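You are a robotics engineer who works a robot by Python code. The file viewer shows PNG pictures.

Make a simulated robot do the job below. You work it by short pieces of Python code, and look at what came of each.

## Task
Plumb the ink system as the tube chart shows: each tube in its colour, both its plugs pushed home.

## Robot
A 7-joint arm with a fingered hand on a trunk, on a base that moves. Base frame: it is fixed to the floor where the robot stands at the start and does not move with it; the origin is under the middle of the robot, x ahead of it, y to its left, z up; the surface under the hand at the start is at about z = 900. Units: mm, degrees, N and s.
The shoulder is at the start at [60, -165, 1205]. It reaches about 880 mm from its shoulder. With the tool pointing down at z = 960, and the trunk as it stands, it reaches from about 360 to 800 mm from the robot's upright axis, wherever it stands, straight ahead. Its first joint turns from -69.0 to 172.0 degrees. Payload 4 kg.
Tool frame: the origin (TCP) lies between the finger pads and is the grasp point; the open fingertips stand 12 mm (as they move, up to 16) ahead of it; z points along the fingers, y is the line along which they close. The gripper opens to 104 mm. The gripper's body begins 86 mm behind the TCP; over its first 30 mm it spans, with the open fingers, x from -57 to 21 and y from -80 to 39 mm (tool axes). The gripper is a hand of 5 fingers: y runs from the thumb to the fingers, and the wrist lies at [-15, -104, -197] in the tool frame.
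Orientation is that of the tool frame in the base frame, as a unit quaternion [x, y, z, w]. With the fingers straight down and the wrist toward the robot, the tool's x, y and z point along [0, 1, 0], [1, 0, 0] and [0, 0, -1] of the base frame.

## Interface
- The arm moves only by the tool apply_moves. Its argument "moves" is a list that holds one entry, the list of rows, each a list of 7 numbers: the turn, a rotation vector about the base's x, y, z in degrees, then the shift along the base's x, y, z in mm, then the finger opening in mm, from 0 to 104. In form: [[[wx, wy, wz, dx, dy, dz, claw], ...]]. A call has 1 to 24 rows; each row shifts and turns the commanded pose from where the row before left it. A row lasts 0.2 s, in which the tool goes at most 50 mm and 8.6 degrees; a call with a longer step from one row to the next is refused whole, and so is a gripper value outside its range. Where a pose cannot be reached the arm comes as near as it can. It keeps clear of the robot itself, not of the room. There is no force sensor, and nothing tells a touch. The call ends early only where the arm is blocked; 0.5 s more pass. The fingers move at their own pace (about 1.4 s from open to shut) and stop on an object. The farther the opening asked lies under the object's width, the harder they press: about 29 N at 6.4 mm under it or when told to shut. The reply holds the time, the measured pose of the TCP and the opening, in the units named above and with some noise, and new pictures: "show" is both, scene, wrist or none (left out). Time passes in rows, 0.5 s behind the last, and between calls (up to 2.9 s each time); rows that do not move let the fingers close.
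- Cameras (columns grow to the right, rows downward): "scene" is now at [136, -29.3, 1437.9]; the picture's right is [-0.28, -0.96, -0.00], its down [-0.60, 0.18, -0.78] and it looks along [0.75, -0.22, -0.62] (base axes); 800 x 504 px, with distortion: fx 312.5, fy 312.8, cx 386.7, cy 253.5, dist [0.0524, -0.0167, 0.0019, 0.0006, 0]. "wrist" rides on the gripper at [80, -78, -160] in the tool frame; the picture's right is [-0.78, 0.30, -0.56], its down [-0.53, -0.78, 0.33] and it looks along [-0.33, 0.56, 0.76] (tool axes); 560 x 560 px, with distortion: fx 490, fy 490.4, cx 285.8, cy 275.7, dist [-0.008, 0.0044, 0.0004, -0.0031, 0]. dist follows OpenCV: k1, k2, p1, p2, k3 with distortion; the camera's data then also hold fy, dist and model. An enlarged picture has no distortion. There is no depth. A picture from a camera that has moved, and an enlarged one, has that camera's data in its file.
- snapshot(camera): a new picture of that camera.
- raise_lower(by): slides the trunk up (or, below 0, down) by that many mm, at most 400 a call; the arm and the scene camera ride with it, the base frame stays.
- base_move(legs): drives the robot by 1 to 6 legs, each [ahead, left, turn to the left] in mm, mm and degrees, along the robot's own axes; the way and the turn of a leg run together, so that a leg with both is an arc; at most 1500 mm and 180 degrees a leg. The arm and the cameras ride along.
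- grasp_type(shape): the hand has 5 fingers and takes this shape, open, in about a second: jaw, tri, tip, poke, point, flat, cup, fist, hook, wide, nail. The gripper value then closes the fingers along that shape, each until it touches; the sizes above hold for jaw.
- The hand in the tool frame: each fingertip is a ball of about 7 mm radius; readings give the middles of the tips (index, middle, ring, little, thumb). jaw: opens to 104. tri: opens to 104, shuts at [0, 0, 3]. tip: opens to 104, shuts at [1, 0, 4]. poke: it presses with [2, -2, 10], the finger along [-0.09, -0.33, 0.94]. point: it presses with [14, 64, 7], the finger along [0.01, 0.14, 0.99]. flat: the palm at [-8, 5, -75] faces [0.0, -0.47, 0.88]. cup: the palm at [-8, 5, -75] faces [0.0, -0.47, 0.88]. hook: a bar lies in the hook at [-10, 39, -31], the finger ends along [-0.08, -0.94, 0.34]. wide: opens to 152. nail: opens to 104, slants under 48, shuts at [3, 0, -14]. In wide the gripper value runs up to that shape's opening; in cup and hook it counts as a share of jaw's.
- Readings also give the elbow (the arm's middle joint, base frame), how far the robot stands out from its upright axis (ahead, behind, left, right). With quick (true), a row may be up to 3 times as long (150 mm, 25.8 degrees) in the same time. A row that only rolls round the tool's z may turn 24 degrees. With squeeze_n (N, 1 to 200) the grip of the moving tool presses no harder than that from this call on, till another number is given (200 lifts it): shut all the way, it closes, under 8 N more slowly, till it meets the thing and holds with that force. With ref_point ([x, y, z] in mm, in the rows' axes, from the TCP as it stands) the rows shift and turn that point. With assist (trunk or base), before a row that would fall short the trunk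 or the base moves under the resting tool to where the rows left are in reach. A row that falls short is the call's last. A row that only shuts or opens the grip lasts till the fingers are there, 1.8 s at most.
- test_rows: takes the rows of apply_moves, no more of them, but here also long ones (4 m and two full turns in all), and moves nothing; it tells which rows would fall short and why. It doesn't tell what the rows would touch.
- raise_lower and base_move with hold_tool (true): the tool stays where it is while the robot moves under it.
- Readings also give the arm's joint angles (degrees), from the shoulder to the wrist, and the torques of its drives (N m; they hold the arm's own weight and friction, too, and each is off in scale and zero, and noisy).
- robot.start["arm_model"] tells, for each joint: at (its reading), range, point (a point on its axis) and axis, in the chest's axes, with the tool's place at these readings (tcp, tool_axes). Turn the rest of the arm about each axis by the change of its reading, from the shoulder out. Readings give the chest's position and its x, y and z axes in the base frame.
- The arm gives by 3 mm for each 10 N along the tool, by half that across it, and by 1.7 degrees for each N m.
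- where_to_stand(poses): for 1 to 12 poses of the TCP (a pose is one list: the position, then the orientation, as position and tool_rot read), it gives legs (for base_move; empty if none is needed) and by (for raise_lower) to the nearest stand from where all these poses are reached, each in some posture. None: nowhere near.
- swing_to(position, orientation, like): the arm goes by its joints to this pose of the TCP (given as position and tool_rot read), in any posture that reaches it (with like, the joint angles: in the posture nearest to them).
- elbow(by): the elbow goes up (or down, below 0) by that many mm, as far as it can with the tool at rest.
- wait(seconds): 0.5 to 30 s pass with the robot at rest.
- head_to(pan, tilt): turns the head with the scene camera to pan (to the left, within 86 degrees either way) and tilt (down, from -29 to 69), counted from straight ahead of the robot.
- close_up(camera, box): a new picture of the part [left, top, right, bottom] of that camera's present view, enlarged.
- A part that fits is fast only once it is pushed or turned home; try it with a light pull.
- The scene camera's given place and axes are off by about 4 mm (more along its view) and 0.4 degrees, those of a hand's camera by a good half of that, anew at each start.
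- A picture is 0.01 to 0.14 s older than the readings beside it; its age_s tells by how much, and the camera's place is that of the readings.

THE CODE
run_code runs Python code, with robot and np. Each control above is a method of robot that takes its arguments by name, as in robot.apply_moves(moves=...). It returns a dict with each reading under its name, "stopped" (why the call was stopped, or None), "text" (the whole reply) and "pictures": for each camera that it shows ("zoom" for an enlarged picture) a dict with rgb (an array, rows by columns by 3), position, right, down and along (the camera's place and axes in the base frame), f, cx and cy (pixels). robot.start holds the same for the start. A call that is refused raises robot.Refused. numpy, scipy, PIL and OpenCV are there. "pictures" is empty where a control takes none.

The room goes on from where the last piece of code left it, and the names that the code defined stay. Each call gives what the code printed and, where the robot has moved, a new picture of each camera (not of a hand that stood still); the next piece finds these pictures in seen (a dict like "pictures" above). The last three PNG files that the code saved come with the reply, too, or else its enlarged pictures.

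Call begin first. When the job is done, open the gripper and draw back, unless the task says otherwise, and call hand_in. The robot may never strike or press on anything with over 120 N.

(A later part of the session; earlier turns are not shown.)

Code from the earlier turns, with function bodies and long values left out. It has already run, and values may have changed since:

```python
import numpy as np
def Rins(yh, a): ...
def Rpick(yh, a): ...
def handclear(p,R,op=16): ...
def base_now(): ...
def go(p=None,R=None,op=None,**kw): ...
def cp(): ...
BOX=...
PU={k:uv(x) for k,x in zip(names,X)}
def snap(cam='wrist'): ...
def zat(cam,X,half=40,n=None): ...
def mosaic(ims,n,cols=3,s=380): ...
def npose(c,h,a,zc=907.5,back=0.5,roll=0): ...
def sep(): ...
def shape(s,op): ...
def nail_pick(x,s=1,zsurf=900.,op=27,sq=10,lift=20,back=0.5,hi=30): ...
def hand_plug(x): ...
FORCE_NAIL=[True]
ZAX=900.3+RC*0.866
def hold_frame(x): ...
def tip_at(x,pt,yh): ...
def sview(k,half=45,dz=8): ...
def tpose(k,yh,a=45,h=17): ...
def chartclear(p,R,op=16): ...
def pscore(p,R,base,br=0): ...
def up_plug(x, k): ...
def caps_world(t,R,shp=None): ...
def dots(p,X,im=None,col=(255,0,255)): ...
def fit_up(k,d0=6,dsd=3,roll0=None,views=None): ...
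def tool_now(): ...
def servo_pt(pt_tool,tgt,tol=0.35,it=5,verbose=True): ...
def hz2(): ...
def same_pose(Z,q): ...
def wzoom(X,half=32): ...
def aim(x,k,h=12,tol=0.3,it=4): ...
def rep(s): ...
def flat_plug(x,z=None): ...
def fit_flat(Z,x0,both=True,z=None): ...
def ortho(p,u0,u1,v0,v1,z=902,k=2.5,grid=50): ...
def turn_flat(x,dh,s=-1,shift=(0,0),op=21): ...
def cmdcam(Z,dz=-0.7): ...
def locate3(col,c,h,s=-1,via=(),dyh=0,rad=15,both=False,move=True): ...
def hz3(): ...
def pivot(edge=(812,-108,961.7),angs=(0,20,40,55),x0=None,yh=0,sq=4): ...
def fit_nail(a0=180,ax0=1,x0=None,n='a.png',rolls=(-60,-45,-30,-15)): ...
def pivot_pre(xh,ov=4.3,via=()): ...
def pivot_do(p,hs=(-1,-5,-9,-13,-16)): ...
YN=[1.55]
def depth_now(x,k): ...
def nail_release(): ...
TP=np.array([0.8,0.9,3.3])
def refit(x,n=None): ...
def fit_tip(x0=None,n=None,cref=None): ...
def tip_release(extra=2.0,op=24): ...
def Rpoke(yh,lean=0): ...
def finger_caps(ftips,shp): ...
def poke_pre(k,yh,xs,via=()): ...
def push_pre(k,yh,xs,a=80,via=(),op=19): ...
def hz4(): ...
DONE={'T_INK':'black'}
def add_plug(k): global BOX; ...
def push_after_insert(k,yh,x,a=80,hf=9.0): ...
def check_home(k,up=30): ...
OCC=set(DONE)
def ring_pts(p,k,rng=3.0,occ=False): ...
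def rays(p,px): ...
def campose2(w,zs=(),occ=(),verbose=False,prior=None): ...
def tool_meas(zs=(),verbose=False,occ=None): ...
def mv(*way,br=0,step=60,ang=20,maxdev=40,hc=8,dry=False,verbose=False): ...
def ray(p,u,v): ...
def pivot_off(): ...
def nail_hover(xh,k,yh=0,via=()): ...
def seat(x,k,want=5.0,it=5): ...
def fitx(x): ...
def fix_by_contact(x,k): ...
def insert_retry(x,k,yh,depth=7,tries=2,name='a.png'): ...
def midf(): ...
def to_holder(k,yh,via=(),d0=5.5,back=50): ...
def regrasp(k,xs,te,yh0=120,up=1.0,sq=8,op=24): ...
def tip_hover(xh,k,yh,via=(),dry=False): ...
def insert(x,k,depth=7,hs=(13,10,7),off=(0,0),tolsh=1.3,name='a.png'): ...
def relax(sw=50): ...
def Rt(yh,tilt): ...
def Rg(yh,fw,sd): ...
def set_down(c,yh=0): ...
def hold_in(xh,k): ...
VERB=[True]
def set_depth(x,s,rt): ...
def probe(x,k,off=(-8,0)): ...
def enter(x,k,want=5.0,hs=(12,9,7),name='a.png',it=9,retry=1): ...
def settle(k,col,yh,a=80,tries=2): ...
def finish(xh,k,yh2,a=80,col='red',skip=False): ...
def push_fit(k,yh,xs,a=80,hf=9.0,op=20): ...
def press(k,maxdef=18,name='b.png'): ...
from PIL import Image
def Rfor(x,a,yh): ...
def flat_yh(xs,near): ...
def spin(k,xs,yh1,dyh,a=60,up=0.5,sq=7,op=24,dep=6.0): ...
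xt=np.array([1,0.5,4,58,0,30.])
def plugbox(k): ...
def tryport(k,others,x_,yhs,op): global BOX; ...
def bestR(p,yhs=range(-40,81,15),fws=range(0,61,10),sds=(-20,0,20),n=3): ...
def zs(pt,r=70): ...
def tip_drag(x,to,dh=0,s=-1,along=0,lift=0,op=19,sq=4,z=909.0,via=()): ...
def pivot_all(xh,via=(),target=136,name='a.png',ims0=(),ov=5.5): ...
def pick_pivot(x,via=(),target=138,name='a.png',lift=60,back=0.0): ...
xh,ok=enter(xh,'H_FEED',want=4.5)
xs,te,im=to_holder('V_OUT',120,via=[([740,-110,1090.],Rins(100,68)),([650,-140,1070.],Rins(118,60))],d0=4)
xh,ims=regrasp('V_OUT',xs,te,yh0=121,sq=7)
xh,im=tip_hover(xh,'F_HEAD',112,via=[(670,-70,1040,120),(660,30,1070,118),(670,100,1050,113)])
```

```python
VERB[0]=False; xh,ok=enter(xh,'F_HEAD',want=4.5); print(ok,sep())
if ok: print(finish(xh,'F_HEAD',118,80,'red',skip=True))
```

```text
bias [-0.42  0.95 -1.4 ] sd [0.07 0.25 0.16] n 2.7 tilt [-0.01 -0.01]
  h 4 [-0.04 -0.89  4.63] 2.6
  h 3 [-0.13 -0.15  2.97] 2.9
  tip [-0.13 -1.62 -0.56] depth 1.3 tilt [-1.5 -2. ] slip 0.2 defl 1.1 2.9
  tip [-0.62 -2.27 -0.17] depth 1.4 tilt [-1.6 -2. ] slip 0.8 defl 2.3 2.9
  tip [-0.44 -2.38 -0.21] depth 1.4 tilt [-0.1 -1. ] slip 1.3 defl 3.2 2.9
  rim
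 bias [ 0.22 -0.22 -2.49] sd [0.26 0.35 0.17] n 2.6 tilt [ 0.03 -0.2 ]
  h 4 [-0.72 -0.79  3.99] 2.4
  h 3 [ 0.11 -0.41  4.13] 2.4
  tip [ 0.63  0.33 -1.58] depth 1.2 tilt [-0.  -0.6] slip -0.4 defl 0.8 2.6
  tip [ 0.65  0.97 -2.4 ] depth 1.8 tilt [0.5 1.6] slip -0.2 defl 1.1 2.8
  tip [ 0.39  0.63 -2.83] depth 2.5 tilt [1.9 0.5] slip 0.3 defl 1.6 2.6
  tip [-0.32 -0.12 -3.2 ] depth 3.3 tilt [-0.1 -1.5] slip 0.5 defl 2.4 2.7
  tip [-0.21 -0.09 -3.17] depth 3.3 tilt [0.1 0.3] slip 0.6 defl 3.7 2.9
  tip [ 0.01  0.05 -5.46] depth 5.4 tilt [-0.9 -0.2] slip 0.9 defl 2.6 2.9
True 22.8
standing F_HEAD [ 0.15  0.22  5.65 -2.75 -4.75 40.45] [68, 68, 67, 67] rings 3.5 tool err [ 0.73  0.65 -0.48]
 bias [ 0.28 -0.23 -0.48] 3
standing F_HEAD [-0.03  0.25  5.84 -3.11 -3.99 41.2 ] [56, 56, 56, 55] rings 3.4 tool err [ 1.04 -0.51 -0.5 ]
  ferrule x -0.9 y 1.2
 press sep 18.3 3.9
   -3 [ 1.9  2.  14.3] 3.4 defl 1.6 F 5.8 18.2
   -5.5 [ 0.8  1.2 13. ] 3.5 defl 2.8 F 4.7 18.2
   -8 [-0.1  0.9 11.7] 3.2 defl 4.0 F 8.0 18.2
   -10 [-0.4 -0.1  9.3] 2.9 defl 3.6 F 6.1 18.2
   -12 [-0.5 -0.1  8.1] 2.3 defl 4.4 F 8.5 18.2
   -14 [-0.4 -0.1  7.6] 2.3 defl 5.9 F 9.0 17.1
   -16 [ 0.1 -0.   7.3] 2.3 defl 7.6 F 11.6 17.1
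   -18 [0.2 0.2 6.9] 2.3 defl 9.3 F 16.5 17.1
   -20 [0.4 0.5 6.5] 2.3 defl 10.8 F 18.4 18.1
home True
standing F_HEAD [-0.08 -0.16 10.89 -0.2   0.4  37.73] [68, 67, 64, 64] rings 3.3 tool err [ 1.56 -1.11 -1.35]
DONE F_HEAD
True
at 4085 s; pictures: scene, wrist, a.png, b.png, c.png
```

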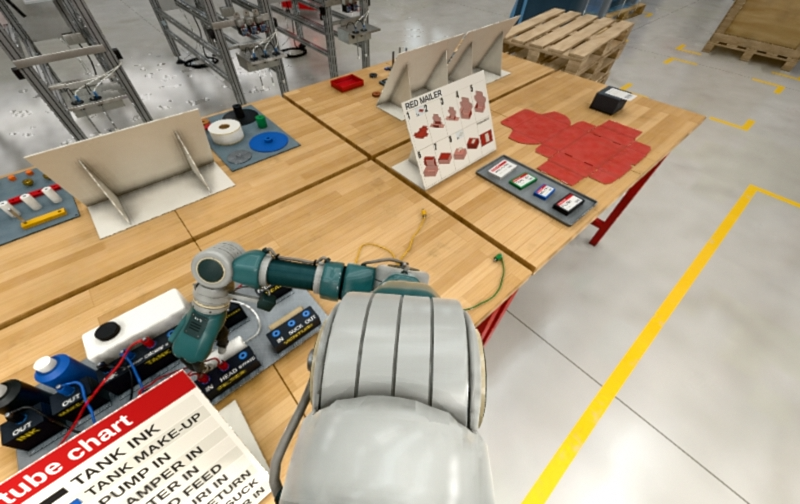

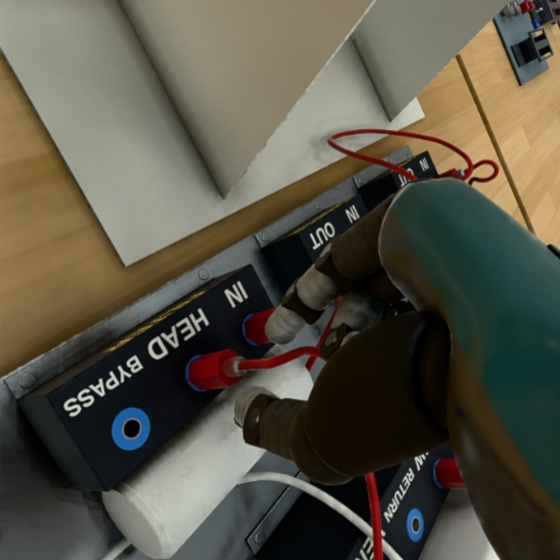

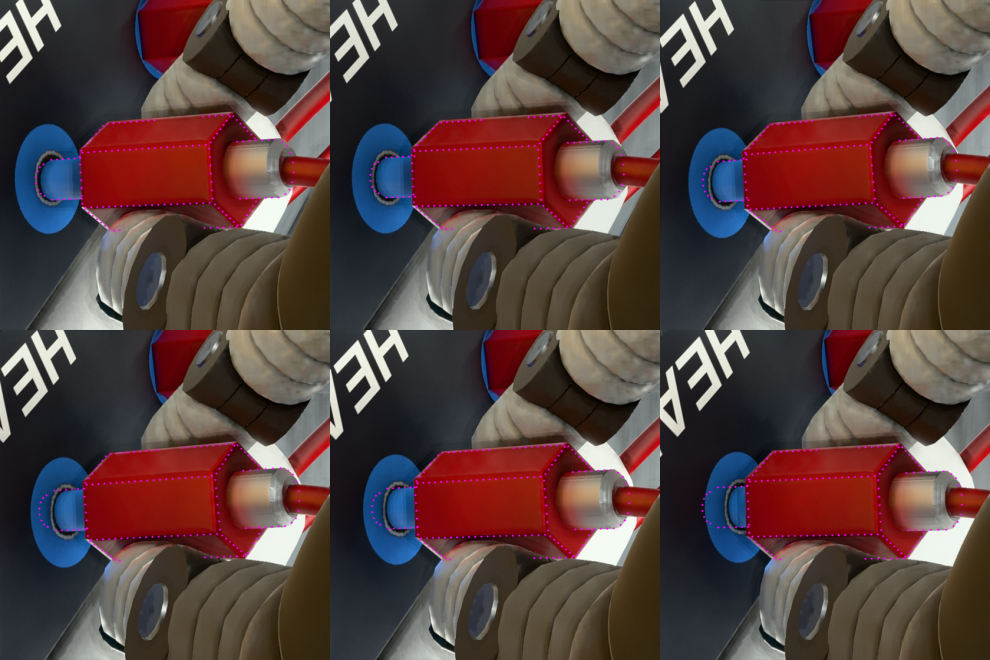

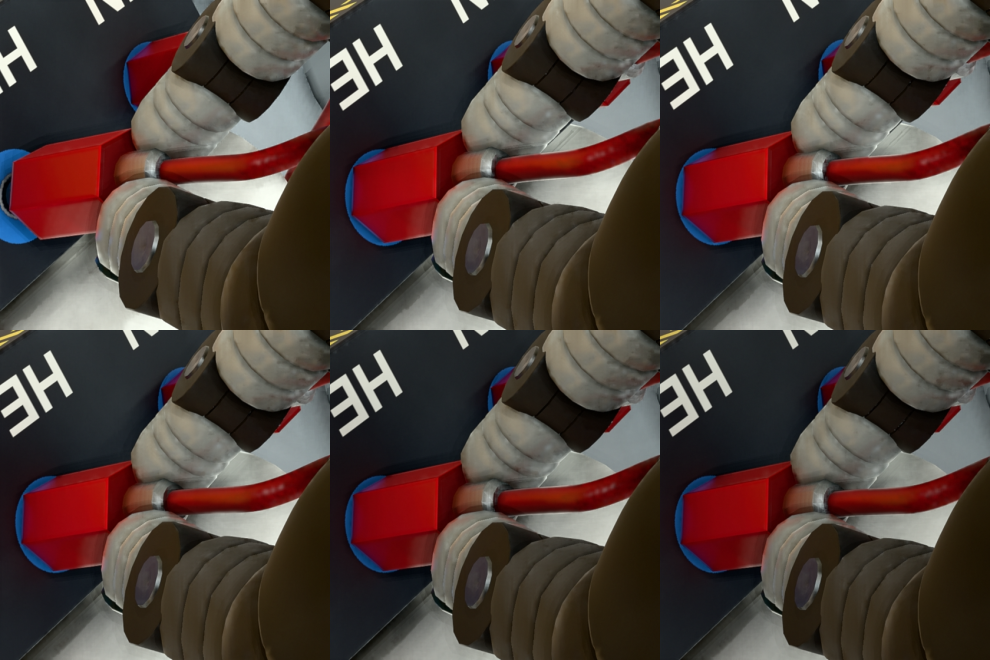

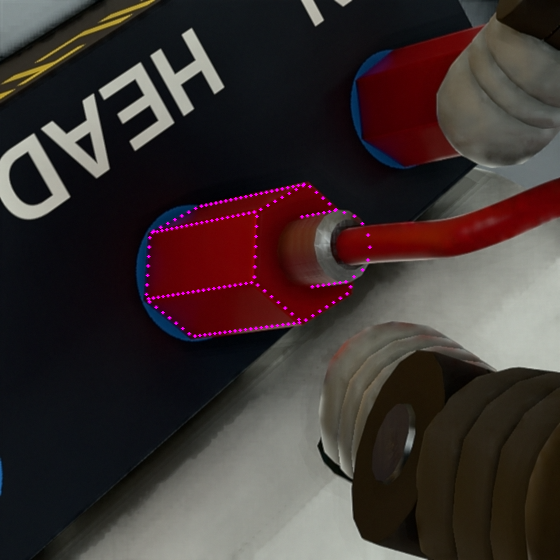

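```python
go(cp()+[0,0,35],step=8); a=snap()['rgb']; go(cp()+[0,0,35],step=10); mosaic([a,snap()['rgb']],'a.png',s=500)
BOX0=BOX.copy(); FORCE_NAIL[0]=True
def tryport(k,others,x_,yhs,op):
    global BOX
    BOX=np.vstack([BOX0]+[plugbox(o) for o in others]); s=''
    for yh in yhs:
        p,R=tip_at(x_,PU[k]+[0,0,-5],yh); hc=handclear(p,R,op); s+=' | %d: %d %.0f(%d)'%(yh,pscore(p,R,base_now()),hc.min(),hc.argmin())
    BOX=BOX0; print(k,others,x_[3],s)
for a in (135,145):
    xn=np.array([1,0.1,-11.5,a,0,-33.]); Y=(-45,-30,-15,0,15,30)
    tryport('H_GUT',[],xn,Y,11); tryport('F_BYP',['V_IN'],xn,Y,11); tryport('V_IN',['V_OUT'],xn,Y,11); tryport('V_SUCK',['V_IN'],xn,Y,11); tryport('V_OUT',['V_SUCK'],xn,Y,11)
FORCE_NAIL[0]=False
tryport('V_SUCK',['V_IN','V_OUT'],xt,(60,75,90,130,145,160,175),20)
tryport('V_IN',['V_OUT'],xt,(60,75,90,115,130,145,160),20)
tryport('T_RET',[],xt,(50,60,70,80,90,100),20); tryport('T_RET',[],xt,(50,60,70,80,90,100),13)
tryport('H_GUT',[],xt,(70,85,100,115,130,145),20)
```

```text
H_GUT [] 135.0  | -45: 29 12(0) | -30: 29 10(0) | -15: 29 7(0) | 0: 29 2(1) | 15: 29 -5(1) | 30: 29 -8(2)
F_BYP ['V_IN'] 135.0  | -45: 16 3(19) | -30: 29 3(13) | -15: 29 0(15) | 0: 29 -4(15) | 15: 29 10(10) | 30: 29 11(16)
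V_IN ['V_OUT'] 135.0  | -45: 28 3(13) | -30: 28 3(13) | -15: 28 -0(15) | 0: 29 -4(15) | 15: 29 7(10) | 30: 29 11(16)
V_SUCK ['V_IN'] 135.0  | -45: 26 3(13) | -30: 26 3(13) | -15: 27 3(13) | 0: 29 7(10) | 15: 29 7(10) | 30: 29 11(9)
V_OUT ['V_SUCK'] 135.0  | -45: 24 11(9) | -30: 24 14(0) | -15: 26 14(0) | 0: 29 14(0) | 15: 29 14(0) | 30: 29 14(0)
H_GUT [] 145.0  | -45: 29 7(9) | -30: 29 10(0) | -15: 29 8(0) | 0: 29 2(1) | 15: 29 -5(1) | 30: 18 -8(1)
F_BYP ['V_IN'] 145.0  | -45: 22 -5(13) | -30: 29 -7(13) | -15: 26 -7(13) | 0: 29 -9(15) | 15: 29 -2(16) | 30: 29 -1(16)
V_IN ['V_OUT'] 145.0  | -45: 26 -7(13) | -30: 25 -7(13) | -15: 26 -7(13) | 0: 29 -9(15) | 15: 29 -2(10) | 30: 29 -1(16)
V_SUCK ['V_IN'] 145.0  | -45: 25 -7(13) | -30: 22 -6(13) | -15: 27 -7(13) | 0: 29 -2(10) | 15: 29 -2(10) | 30: 29 6(9)
V_OUT ['V_SUCK'] 145.0  | -45: 23 5(9) | -30: 22 9(9) | -15: 27 12(9) | 0: 29 13(8) | 15: 29 12(9) | 30: 29 11(9)
V_SUCK ['V_IN', 'V_OUT'] 58.0  | 60: 24 2(1) | 75: 27 1(1) | 90: 29 -1(5) | 130: 29 1(5) | 145: 28 9(5) | 160: 17 11(0) | 175: 7 11(0)
V_IN ['V_OUT'] 58.0  | 60: 23 11(0) | 75: 26 11(0) | 90: 29 11(0) | 115: 29 11(0) | 130: 29 11(0) | 145: 29 11(0) | 160: 22 11(0)
T_RET [] 58.0  | 50: 21 0(0) | 60: 25 2(1) | 70: 29 1(1) | 80: 29 1(1) | 90: 29 -1(5) | 100: 29 -4(5)
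T_RET [] 58.0  | 50: 21 2(0) | 60: 25 4(0) | 70: 29 4(1) | 80: 29 4(1) | 90: 29 1(5) | 100: 29 -1(5)
H_GUT [] 58.0  | 70: 29 1(1) | 85: 29 2(1) | 100: 29 5(1) | 115: 29 11(1) | 130: 29 12(0) | 145: 16 11(4)
at 4088 s; pictures: scene, wrist, a.png
```

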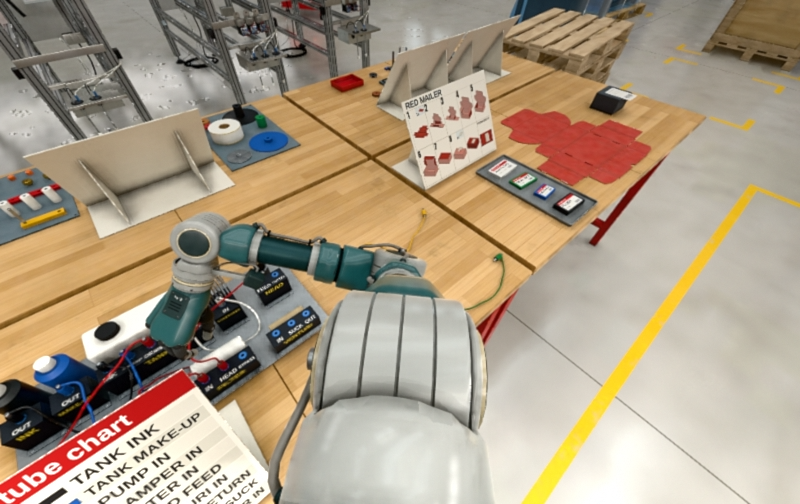

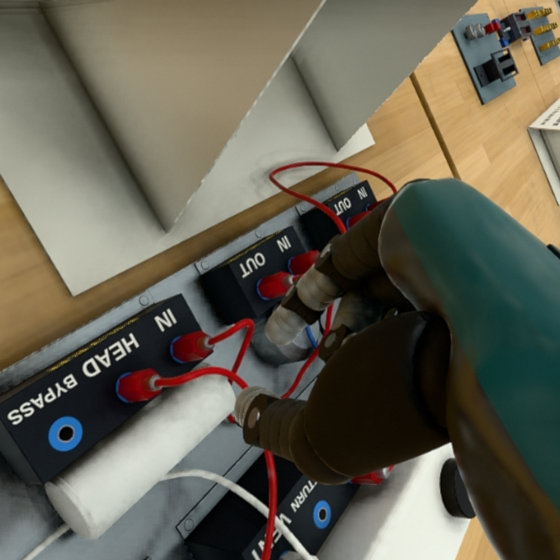

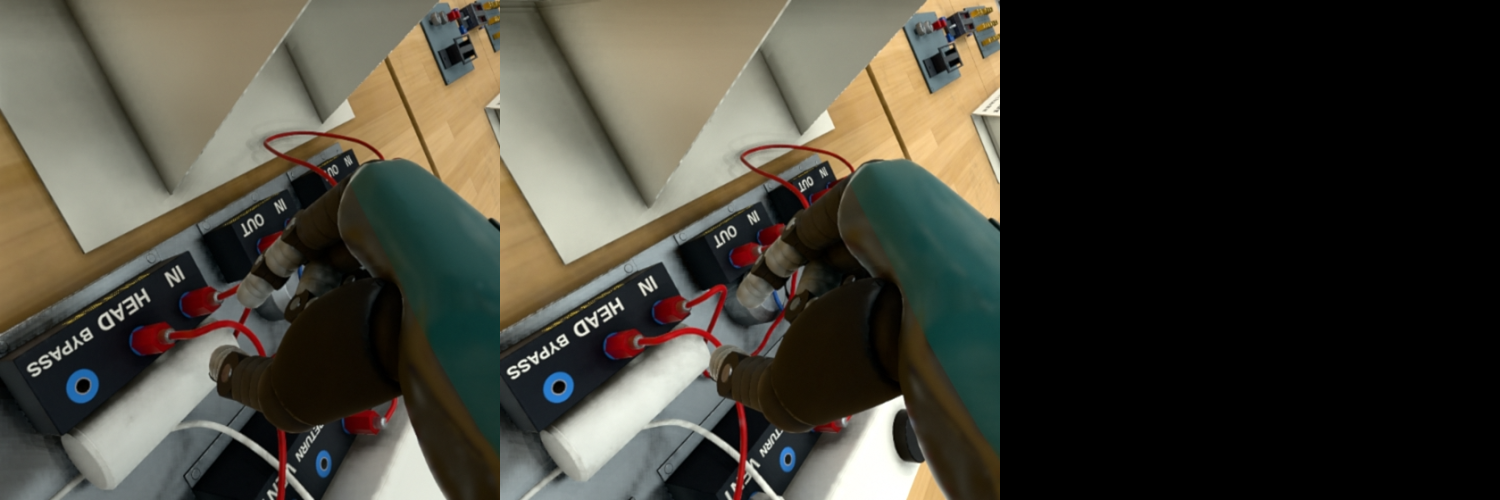

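```python
import inspect
print(cp(), base_now())
print(OCC, DONE)
r=robot.snapshot(camera='scene')
Image.fromarray(r['pictures']['scene']['rgb']).save('s.png')
```

```text
[ 682.    106.41 1060.26] (np.float64(159.16886061665997), np.float64(27.714144583484334), np.float64(43.42853525182557), np.float64(1410.1))
{'D_IN', 'P_IN', 'INK_OUT', 'T_VENT', 'H_FEED', 'C_IN', 'T_DRAW', 'MU_OUT', 'T_MU', 'T_INK', 'D_OUT', 'P_OUT', 'F_HEAD', 'F_IN'} {'T_INK': 'black', 'INK_OUT': 'black', 'D_IN': 'red', 'P_OUT': 'red', 'T_MU': 'blue', 'MU_OUT': 'blue', 'T_DRAW': 'red', 'P_IN': 'red', 'D_OUT': 'red', 'F_IN': 'red', 'C_IN': 'white', 'T_VENT': 'white', 'H_FEED': 'red', 'F_HEAD': 'red'}
at 4088 s; pictures: s.png
```

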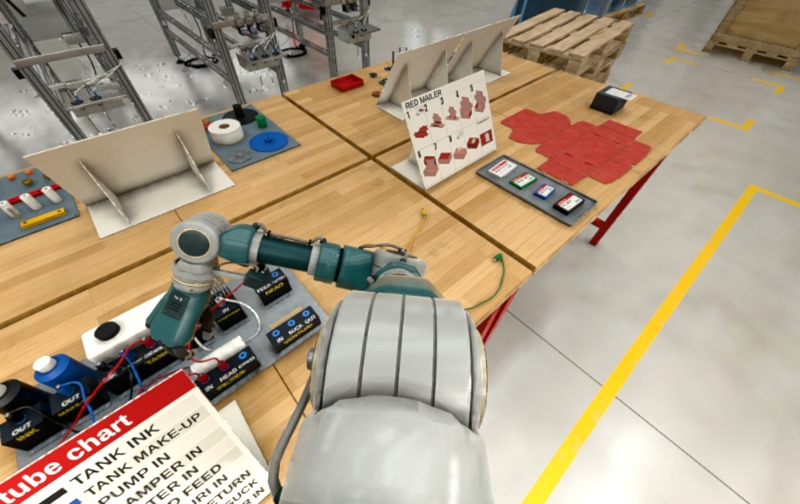

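```python
mv(([700,60,1110.],Rins(110,70)),([700,-130,1130.],Rpick(40,0)))
shape('nail',25); FORCE_NAIL[0]=True; YN[0]=0.2; VERB[0]=True
mv(([640,-250,1130.],Rpick(20,0)))
im=snap()
Image.fromarray(ortho(im,420,900,-560,-60,k=1.6)).save('a.png')
print(cp())
```

```text
plan n 6 cost 26 dev 1 clear 51 minjm 23 qend [-31.  35.  61. 120.  65. -85. -17.]
plan n 3 cost 8 dev 1 clear 184 minjm 21 qend [-40.  21.  80. 123.  64. -86. -16.]
[ 640. -250. 1130.]
at 4102 s; pictures: scene, wrist, a.png
```

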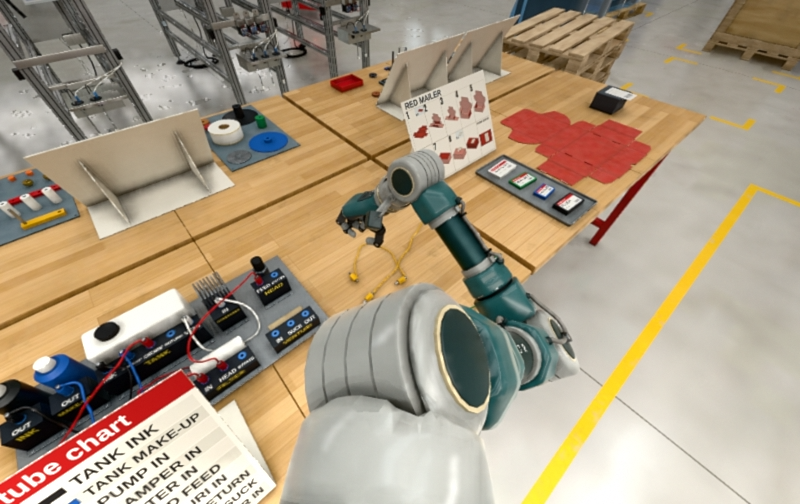

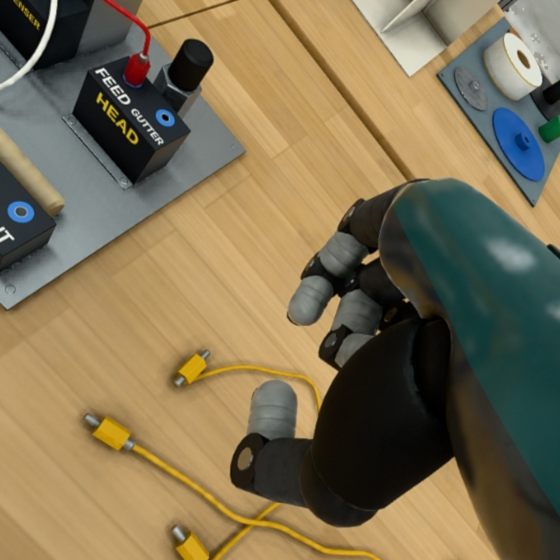

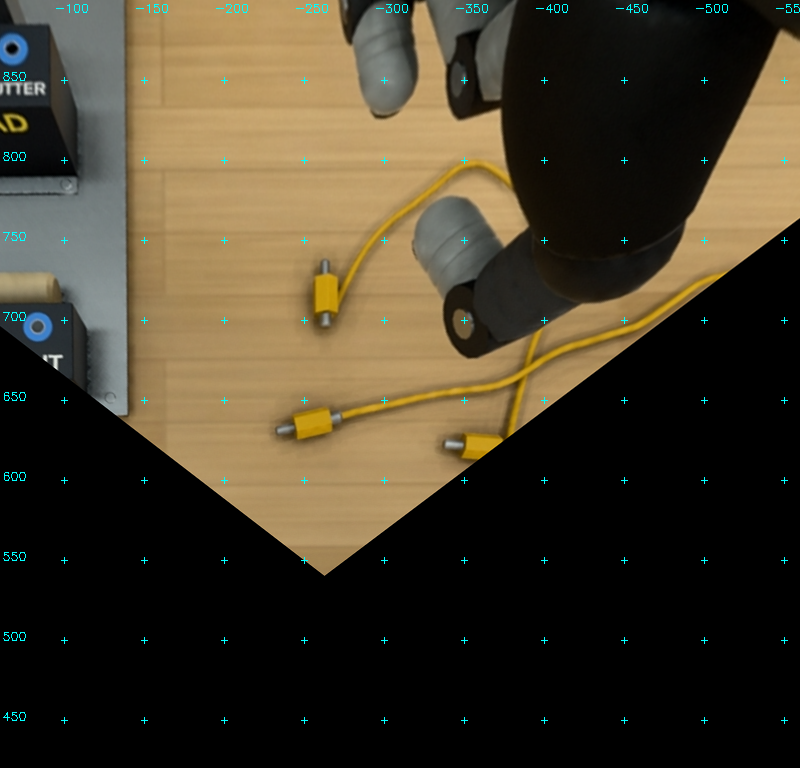

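```python
B_=base_now()
for p in ([700,-430,1200.],[720,-460,1280.],[700,-440,1330.],[680,-420,1330.],[660,-340,1332.]):
    o=[]
    for yh in (0,15,30):
        for fw in (15,30,45):
            o.append((round(pscore(p,Rg(yh,fw,0),B_)),yh,fw))
    print(p,sorted(o)[::-1][:4])
print('s=-1', pscore([635,-255,900.],Rpick(192,0),B_), 's=1',pscore([635,-255,900.],Rpick(12,0),B_))
x,im=locate3('yellow',[635,-255],102,s=1,both=True); Image.fromarray(im).save('a.png'); print(x)
```

```text
[700, -430, 1200.0] [(30, 15, 45), (30, 0, 45), (30, 0, 30), (28, 15, 30)]
[720, -460, 1280.0] [(30, 0, 45), (29, 15, 45), (28, 0, 30), (25, 15, 30)]
[700, -440, 1330.0] [(30, 0, 45), (27, 15, 45), (25, 0, 30), (21, 30, 45)]
[680, -420, 1330.0] [(30, 0, 45), (27, 15, 45), (24, 0, 30), (21, 30, 45)]
[660, -340, 1332.0] [(27, 15, 45), (25, 30, 45), (21, 15, 30), (19, 0, 30)]
s=-1 2.43535401203891 s=1 27.32352937954886
plan n 3 cost 8 dev 1 clear 87 minjm 25 qend [-35.  11.  67. 108.  52. -66. -25.]
flat [ 635.81 -251.93  103.26] [110, 88]
flat [ 635.36 -253.54  103.17] [111]
flat [ 634.73 -253.44  103.16] [111]
[ 635.3  -252.97  103.2 ]
at 4107 s; pictures: scene, wrist, a.png
```

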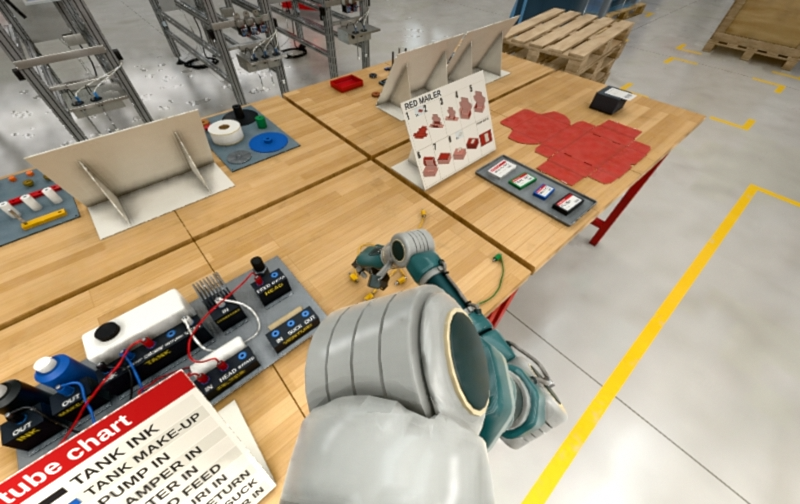

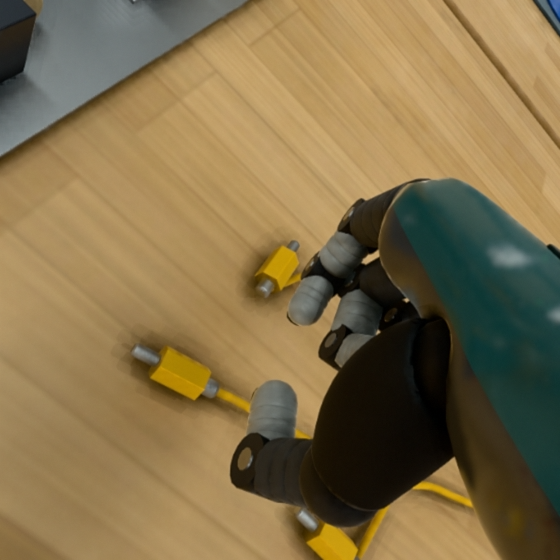

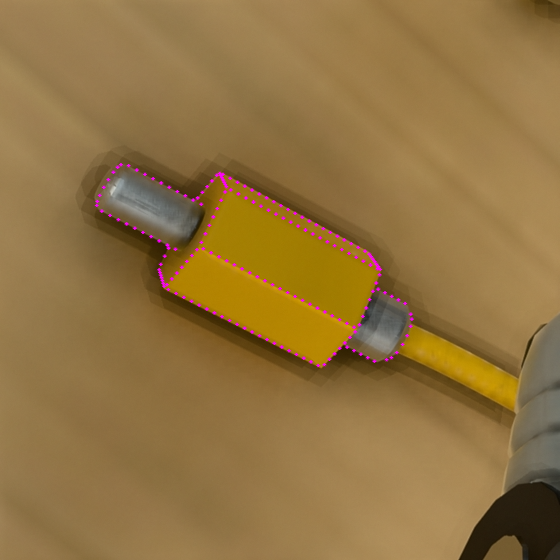

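```python
ok=nail_pick(x,s=1,back=0.5,lift=40,sq=8,op=25); print(ok)
if ok:
    mv(([650,-290,1040.],Rg(10,5,0)),([690,-400,1170.],Rg(5,30,0)),([720,-460,1280.],Rg(0,45,0)),([705,-450,1335.],Rg(0,45,0)))
    robot.wait(seconds=1); print(sep())
    r=robot.close_up(camera='scene',box=[300,120,520,330]); Image.fromarray(r['pictures']['zoom']['rgb']).save('a.png')
```

```text
nail F 2.0 sep 25.8 -> 26.4 [[4.2, 12.0, -15.6], [2.8, -14.4, -14.9]]
True
plan n 9 cost 21 dev 1 clear 51 minjm 25 qend [-41.  29. 109. 101.  83. -59. -29.]
23.5
at 4127 s; pictures: scene, wrist, a.png
```

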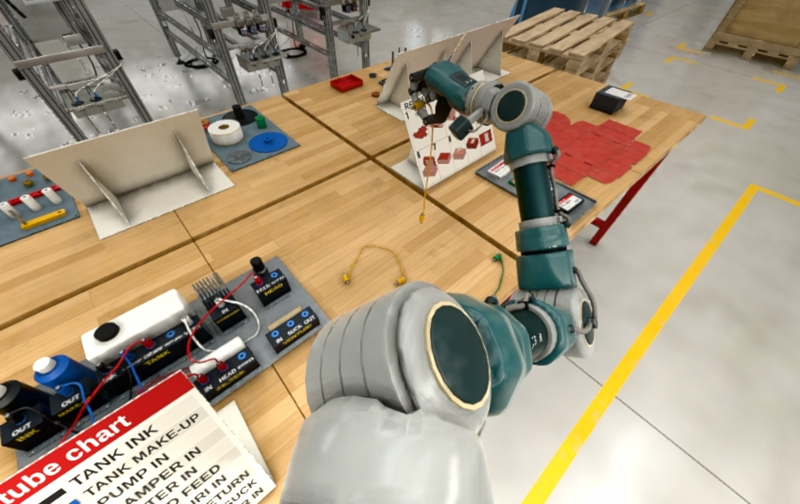

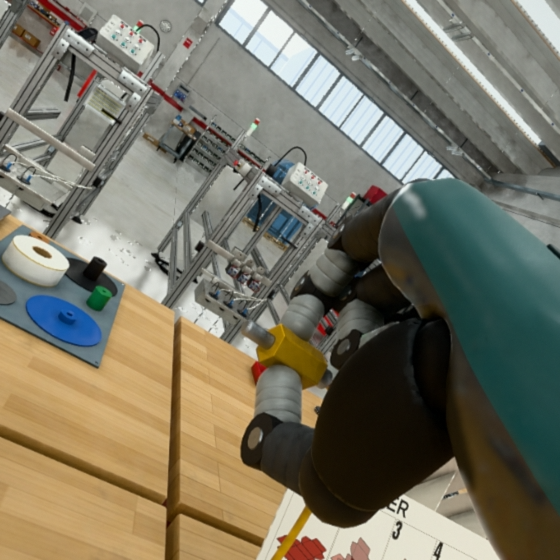

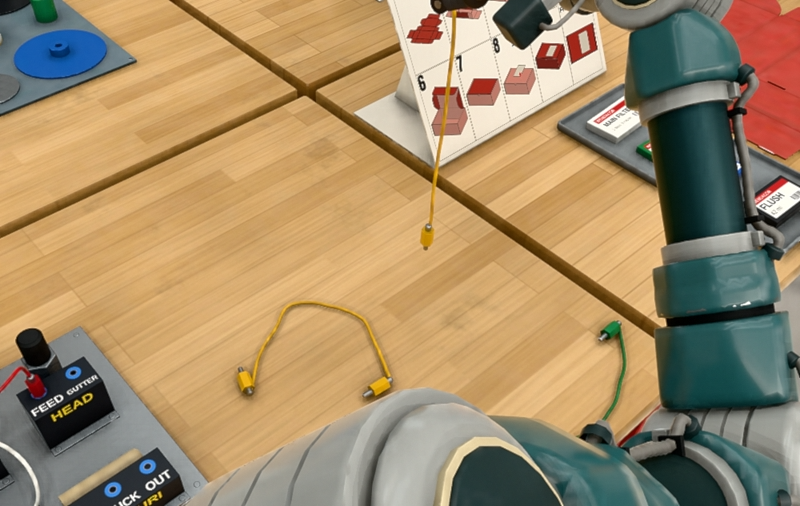

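```python
mv(([660,-340,1332.],Rg(20,45,0)),([545,-225,1328.],Rg(45,55,0))); robot.wait(seconds=3); print(sep())
mv(([555,-200,1270.],Rg(50,50,0)),([585,-130,1190.],Rg(60,40,0)),([600,-60,1060.],Rpick(35,0))); print(sep())
mv(([580,-15,960.],Rpick(-15,0)))
Image.fromarray(snap()['rgb']).save('a.png')
```

```text
plan n 5 cost 20 dev 1 clear 263 minjm 22 qend [-39.   7. 108. 122. 132. -79. -48.]
24.6
plan n 7 cost 146 dev 4 clear 133 minjm 6 qend [-34.  13.  48. 138.  44. -80. -11.]
24.6
plan n 3 cost 148 dev 2 clear 18 minjm 5 qend [-33.  13.  10. 132. -15. -80.  60.]
at 4151 s; pictures: scene, wrist, a.png
```

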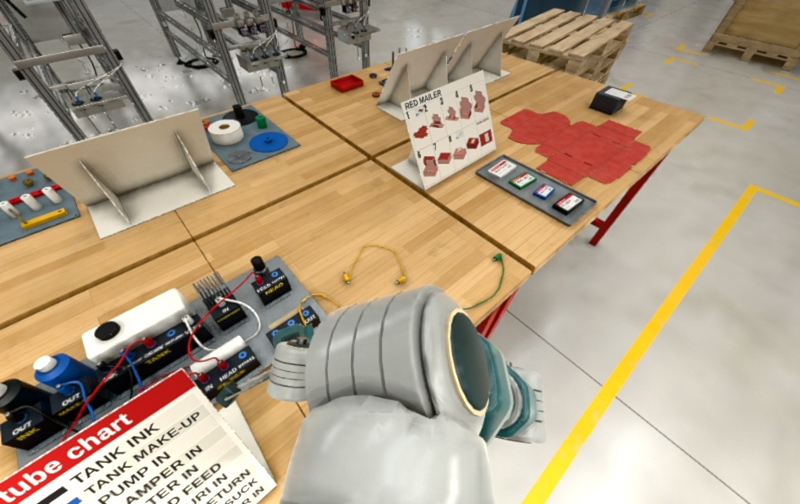

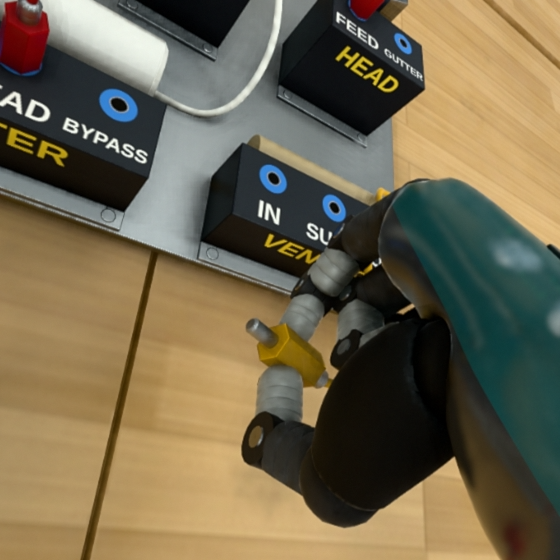

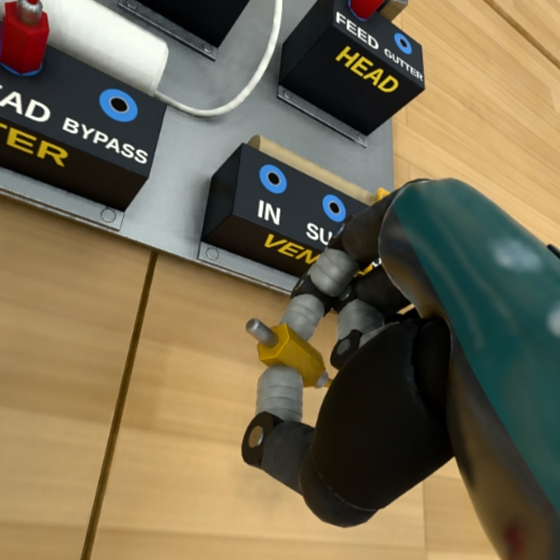

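```python
r=robot.close_up(camera='scene',box=[240,250,373,350]); Image.fromarray(r['pictures']['zoom']['rgb']).save('a.png')
r=robot.close_up(camera='wrist',box=[280,120,480,320]); Image.fromarray(r['pictures']['zoom']['rgb']).save('b.png')
```

```text
at 4151 s; pictures: a.png, b.png
```

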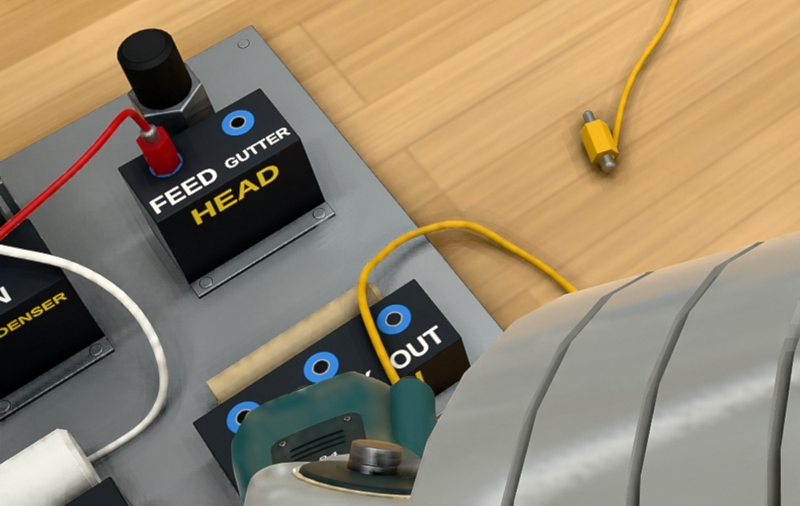

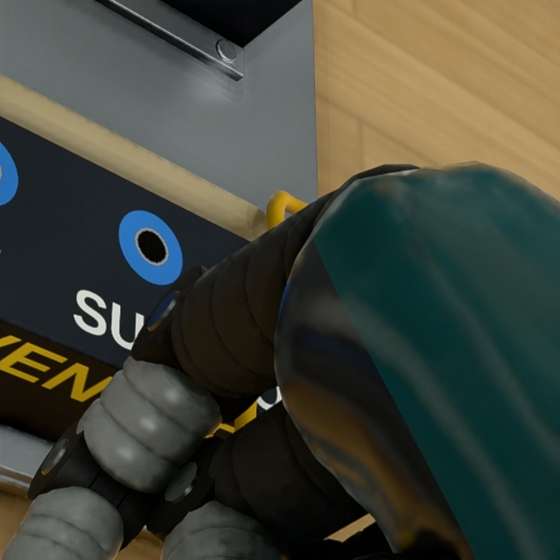

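```python
set_down([580,-15],yh=-15)
mv(([600,-50,1060.],Rpick(15,0)),([540,-200,1100.],Rpick(40,0)))
Image.fromarray(ortho(snap(),420,780,-340,100,k=2.0)).save('a.png')
```

```text
plan n 1 cost 14 dev 0 clear 15 minjm 14 qend [-33.  12.  10. 130. -15. -78.  60.]
plan n 6 cost 300 dev 3 clear 14 minjm 2 qend [-54.   8.  75. 133.  79. -77. -35.]
at 4168 s; pictures: scene, wrist, a.png
```

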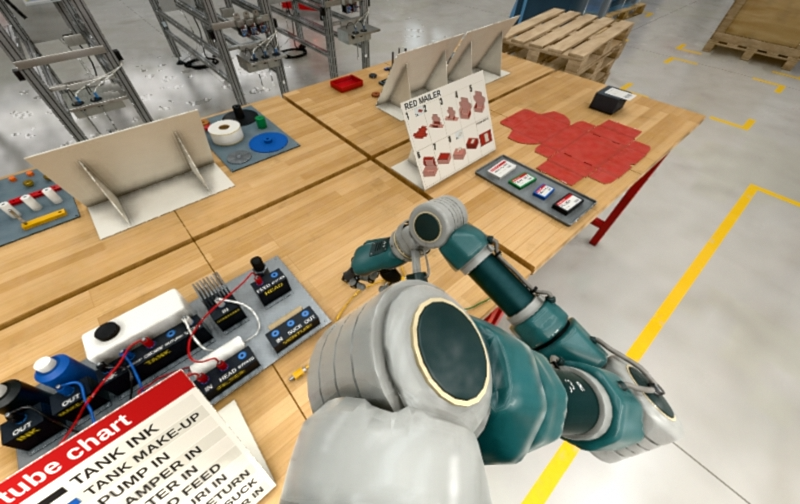

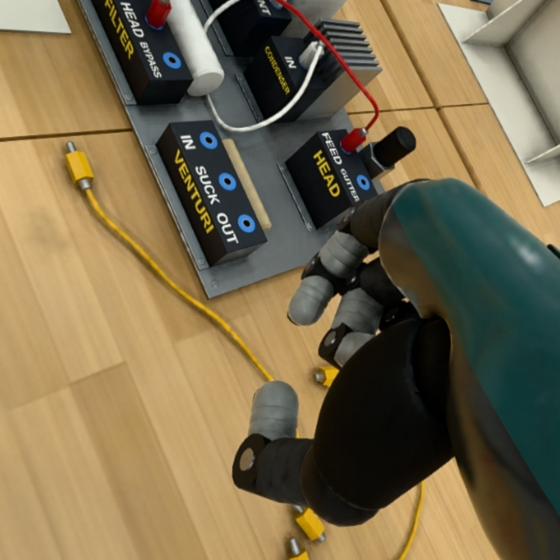

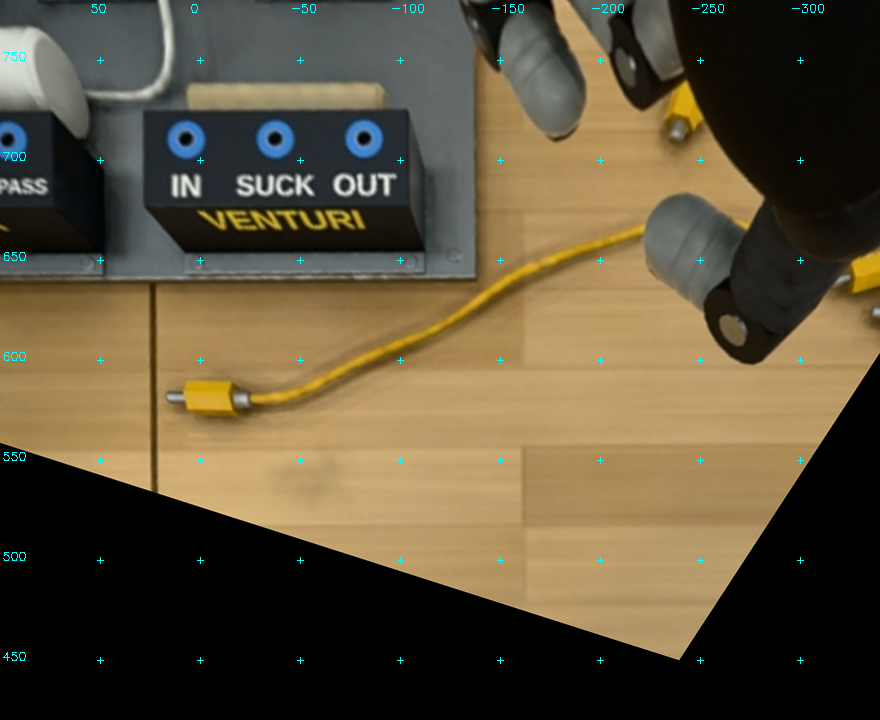

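```python
mv(([620,-400,1100.],Rpick(30,0)))
Image.fromarray(ortho(snap(),500,860,-480,-120,k=2.4)).save('a.png')
```

```text
plan n 4 cost 19 dev 2 clear 206 minjm 20 qend [-44.  26.  91.  92.  78. -89. -52.]
at 4172 s; pictures: scene, wrist, a.png
```

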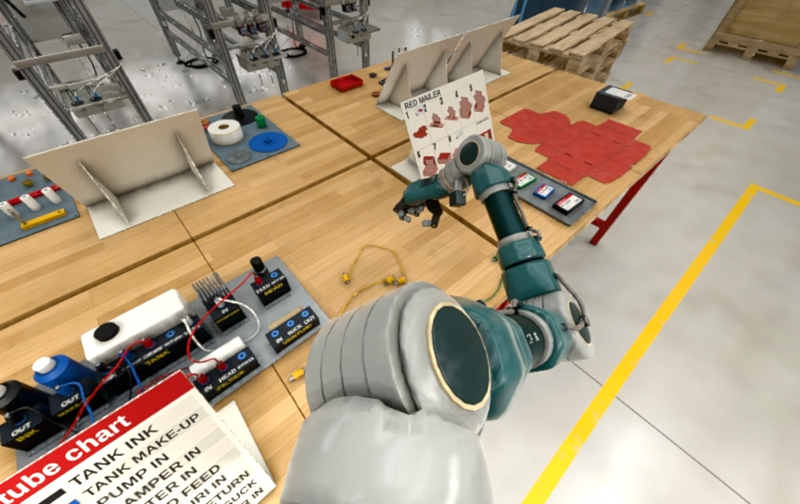

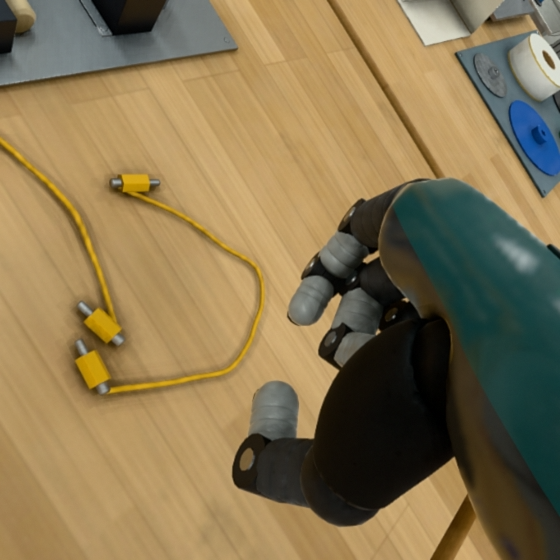

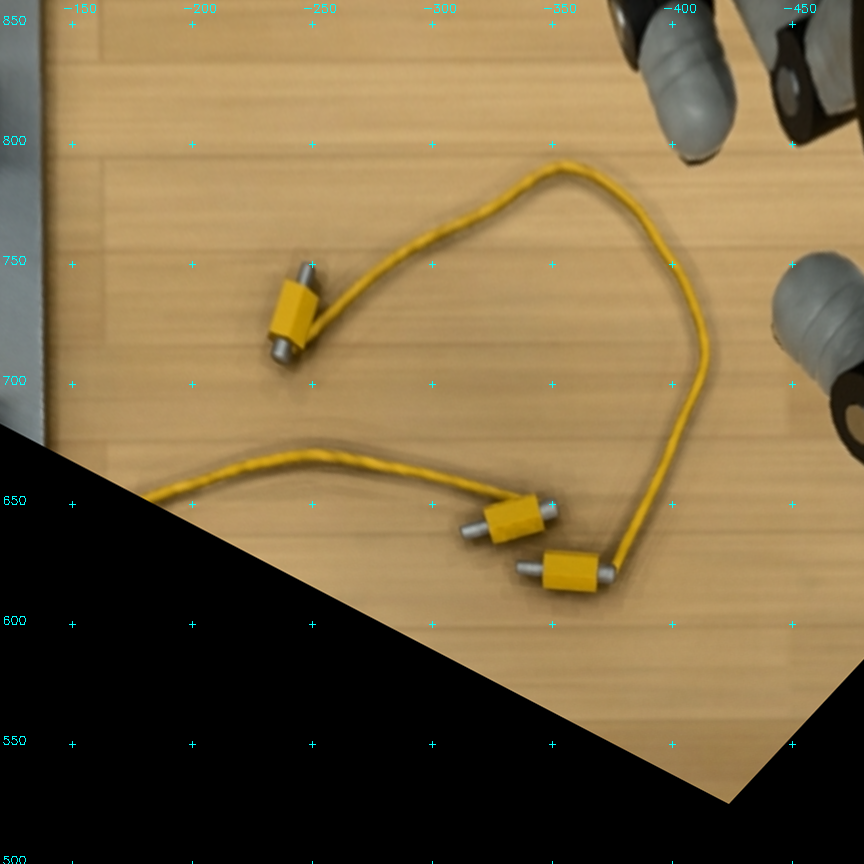

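```python
print(pscore([581,-5,900.],Rpick(179,0),base_now()))
x,im=locate3('yellow',[581,-5],89,s=-1,via=[([570,-230,1080.],Rpick(60,0)),([570,-70,1040.],Rpick(115,0))],both=True); Image.fromarray(im).save('a.png'); print(x)
```

```text
29.999999999999996
plan n 10 cost 69 dev 5 clear 46 minjm 21 qend [   4.   63.  -24.  102.   92.  -94. -116.]
flat [579.74 -11.17  88.73] [56, 36]
flat [579.66 -10.48  88.69] [56]
flat [579.4  -10.12  88.85] [47]
[579.6  -10.59  88.76]
at 4186 s; pictures: scene, wrist, a.png
```

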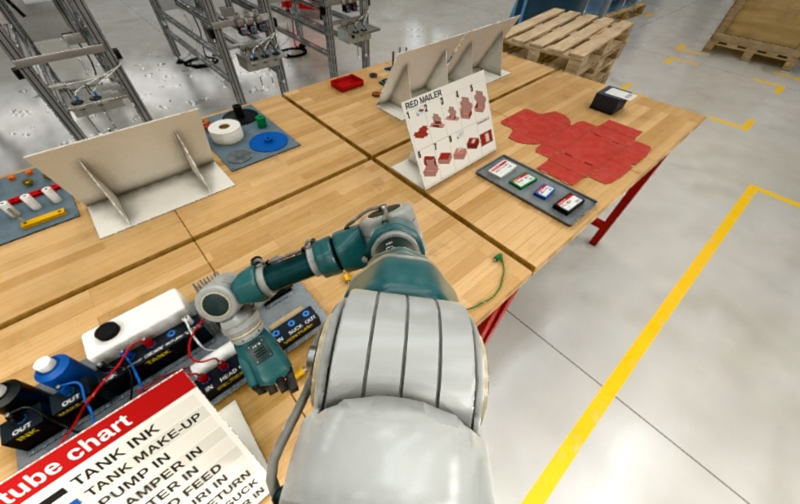

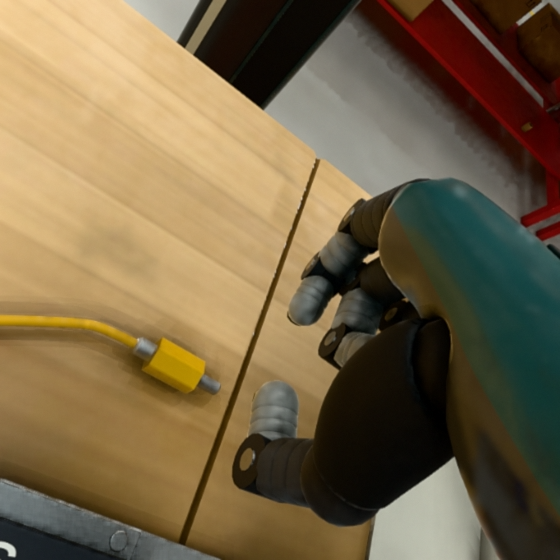

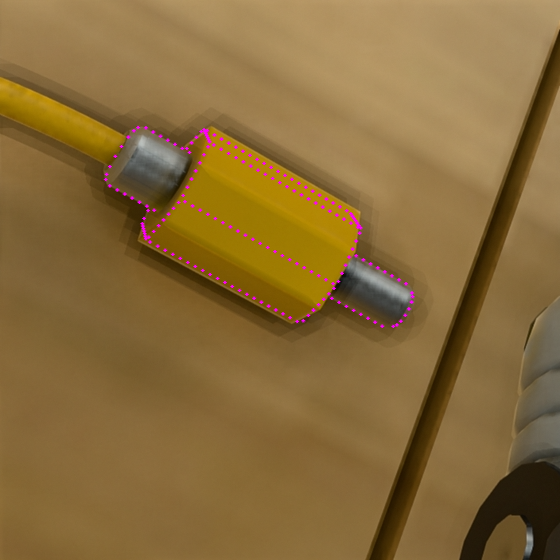

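```python
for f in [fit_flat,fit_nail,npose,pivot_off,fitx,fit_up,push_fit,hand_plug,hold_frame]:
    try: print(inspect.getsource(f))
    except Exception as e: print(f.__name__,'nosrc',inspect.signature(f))
robot.wait(seconds=2)
Image.fromarray(zat('wrist',[x[0],x[1],ZAX],30)['rgb']).save('a.png')
```

```text
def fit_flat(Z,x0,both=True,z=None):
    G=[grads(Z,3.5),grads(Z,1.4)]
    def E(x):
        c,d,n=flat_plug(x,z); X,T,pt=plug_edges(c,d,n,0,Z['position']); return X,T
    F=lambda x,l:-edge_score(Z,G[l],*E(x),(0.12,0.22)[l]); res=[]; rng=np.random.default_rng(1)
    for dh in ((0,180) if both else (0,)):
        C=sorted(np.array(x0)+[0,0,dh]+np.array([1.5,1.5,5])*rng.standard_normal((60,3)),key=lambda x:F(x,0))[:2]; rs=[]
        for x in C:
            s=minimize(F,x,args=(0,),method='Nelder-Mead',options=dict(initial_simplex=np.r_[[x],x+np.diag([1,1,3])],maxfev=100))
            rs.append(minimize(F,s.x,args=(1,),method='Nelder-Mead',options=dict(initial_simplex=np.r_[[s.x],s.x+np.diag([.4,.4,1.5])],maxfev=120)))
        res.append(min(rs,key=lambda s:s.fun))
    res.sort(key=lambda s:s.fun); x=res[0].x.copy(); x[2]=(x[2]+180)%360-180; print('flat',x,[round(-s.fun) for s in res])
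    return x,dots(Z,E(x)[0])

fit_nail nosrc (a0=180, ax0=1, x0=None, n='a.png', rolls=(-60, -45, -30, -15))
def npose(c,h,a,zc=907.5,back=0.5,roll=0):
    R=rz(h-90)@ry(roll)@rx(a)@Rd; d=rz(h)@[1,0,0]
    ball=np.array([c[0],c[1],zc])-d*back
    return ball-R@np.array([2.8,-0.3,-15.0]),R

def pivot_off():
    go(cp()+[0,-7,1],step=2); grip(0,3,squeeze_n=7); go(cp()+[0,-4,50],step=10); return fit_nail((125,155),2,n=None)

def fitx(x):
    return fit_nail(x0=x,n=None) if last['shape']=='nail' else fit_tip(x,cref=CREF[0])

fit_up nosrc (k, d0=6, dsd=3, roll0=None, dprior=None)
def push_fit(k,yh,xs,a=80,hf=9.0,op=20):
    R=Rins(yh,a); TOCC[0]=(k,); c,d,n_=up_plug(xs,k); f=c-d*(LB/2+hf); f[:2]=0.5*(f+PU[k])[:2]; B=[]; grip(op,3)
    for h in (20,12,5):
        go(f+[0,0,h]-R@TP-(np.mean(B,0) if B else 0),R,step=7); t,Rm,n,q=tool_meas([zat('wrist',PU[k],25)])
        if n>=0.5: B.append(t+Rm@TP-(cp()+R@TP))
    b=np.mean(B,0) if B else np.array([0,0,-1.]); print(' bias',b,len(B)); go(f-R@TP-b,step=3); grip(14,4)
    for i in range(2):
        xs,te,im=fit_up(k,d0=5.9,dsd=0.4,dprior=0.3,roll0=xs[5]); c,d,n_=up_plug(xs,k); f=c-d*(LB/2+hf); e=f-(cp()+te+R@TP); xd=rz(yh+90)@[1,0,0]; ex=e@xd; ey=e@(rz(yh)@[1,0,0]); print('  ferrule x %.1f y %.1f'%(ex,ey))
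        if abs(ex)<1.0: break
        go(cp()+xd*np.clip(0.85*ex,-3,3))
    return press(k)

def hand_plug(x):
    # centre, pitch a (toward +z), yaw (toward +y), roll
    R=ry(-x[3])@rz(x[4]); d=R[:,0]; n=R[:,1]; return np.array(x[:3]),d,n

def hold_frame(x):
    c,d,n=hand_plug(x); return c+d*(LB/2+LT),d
at 4188 s; pictures: scene, wrist, a.png
```

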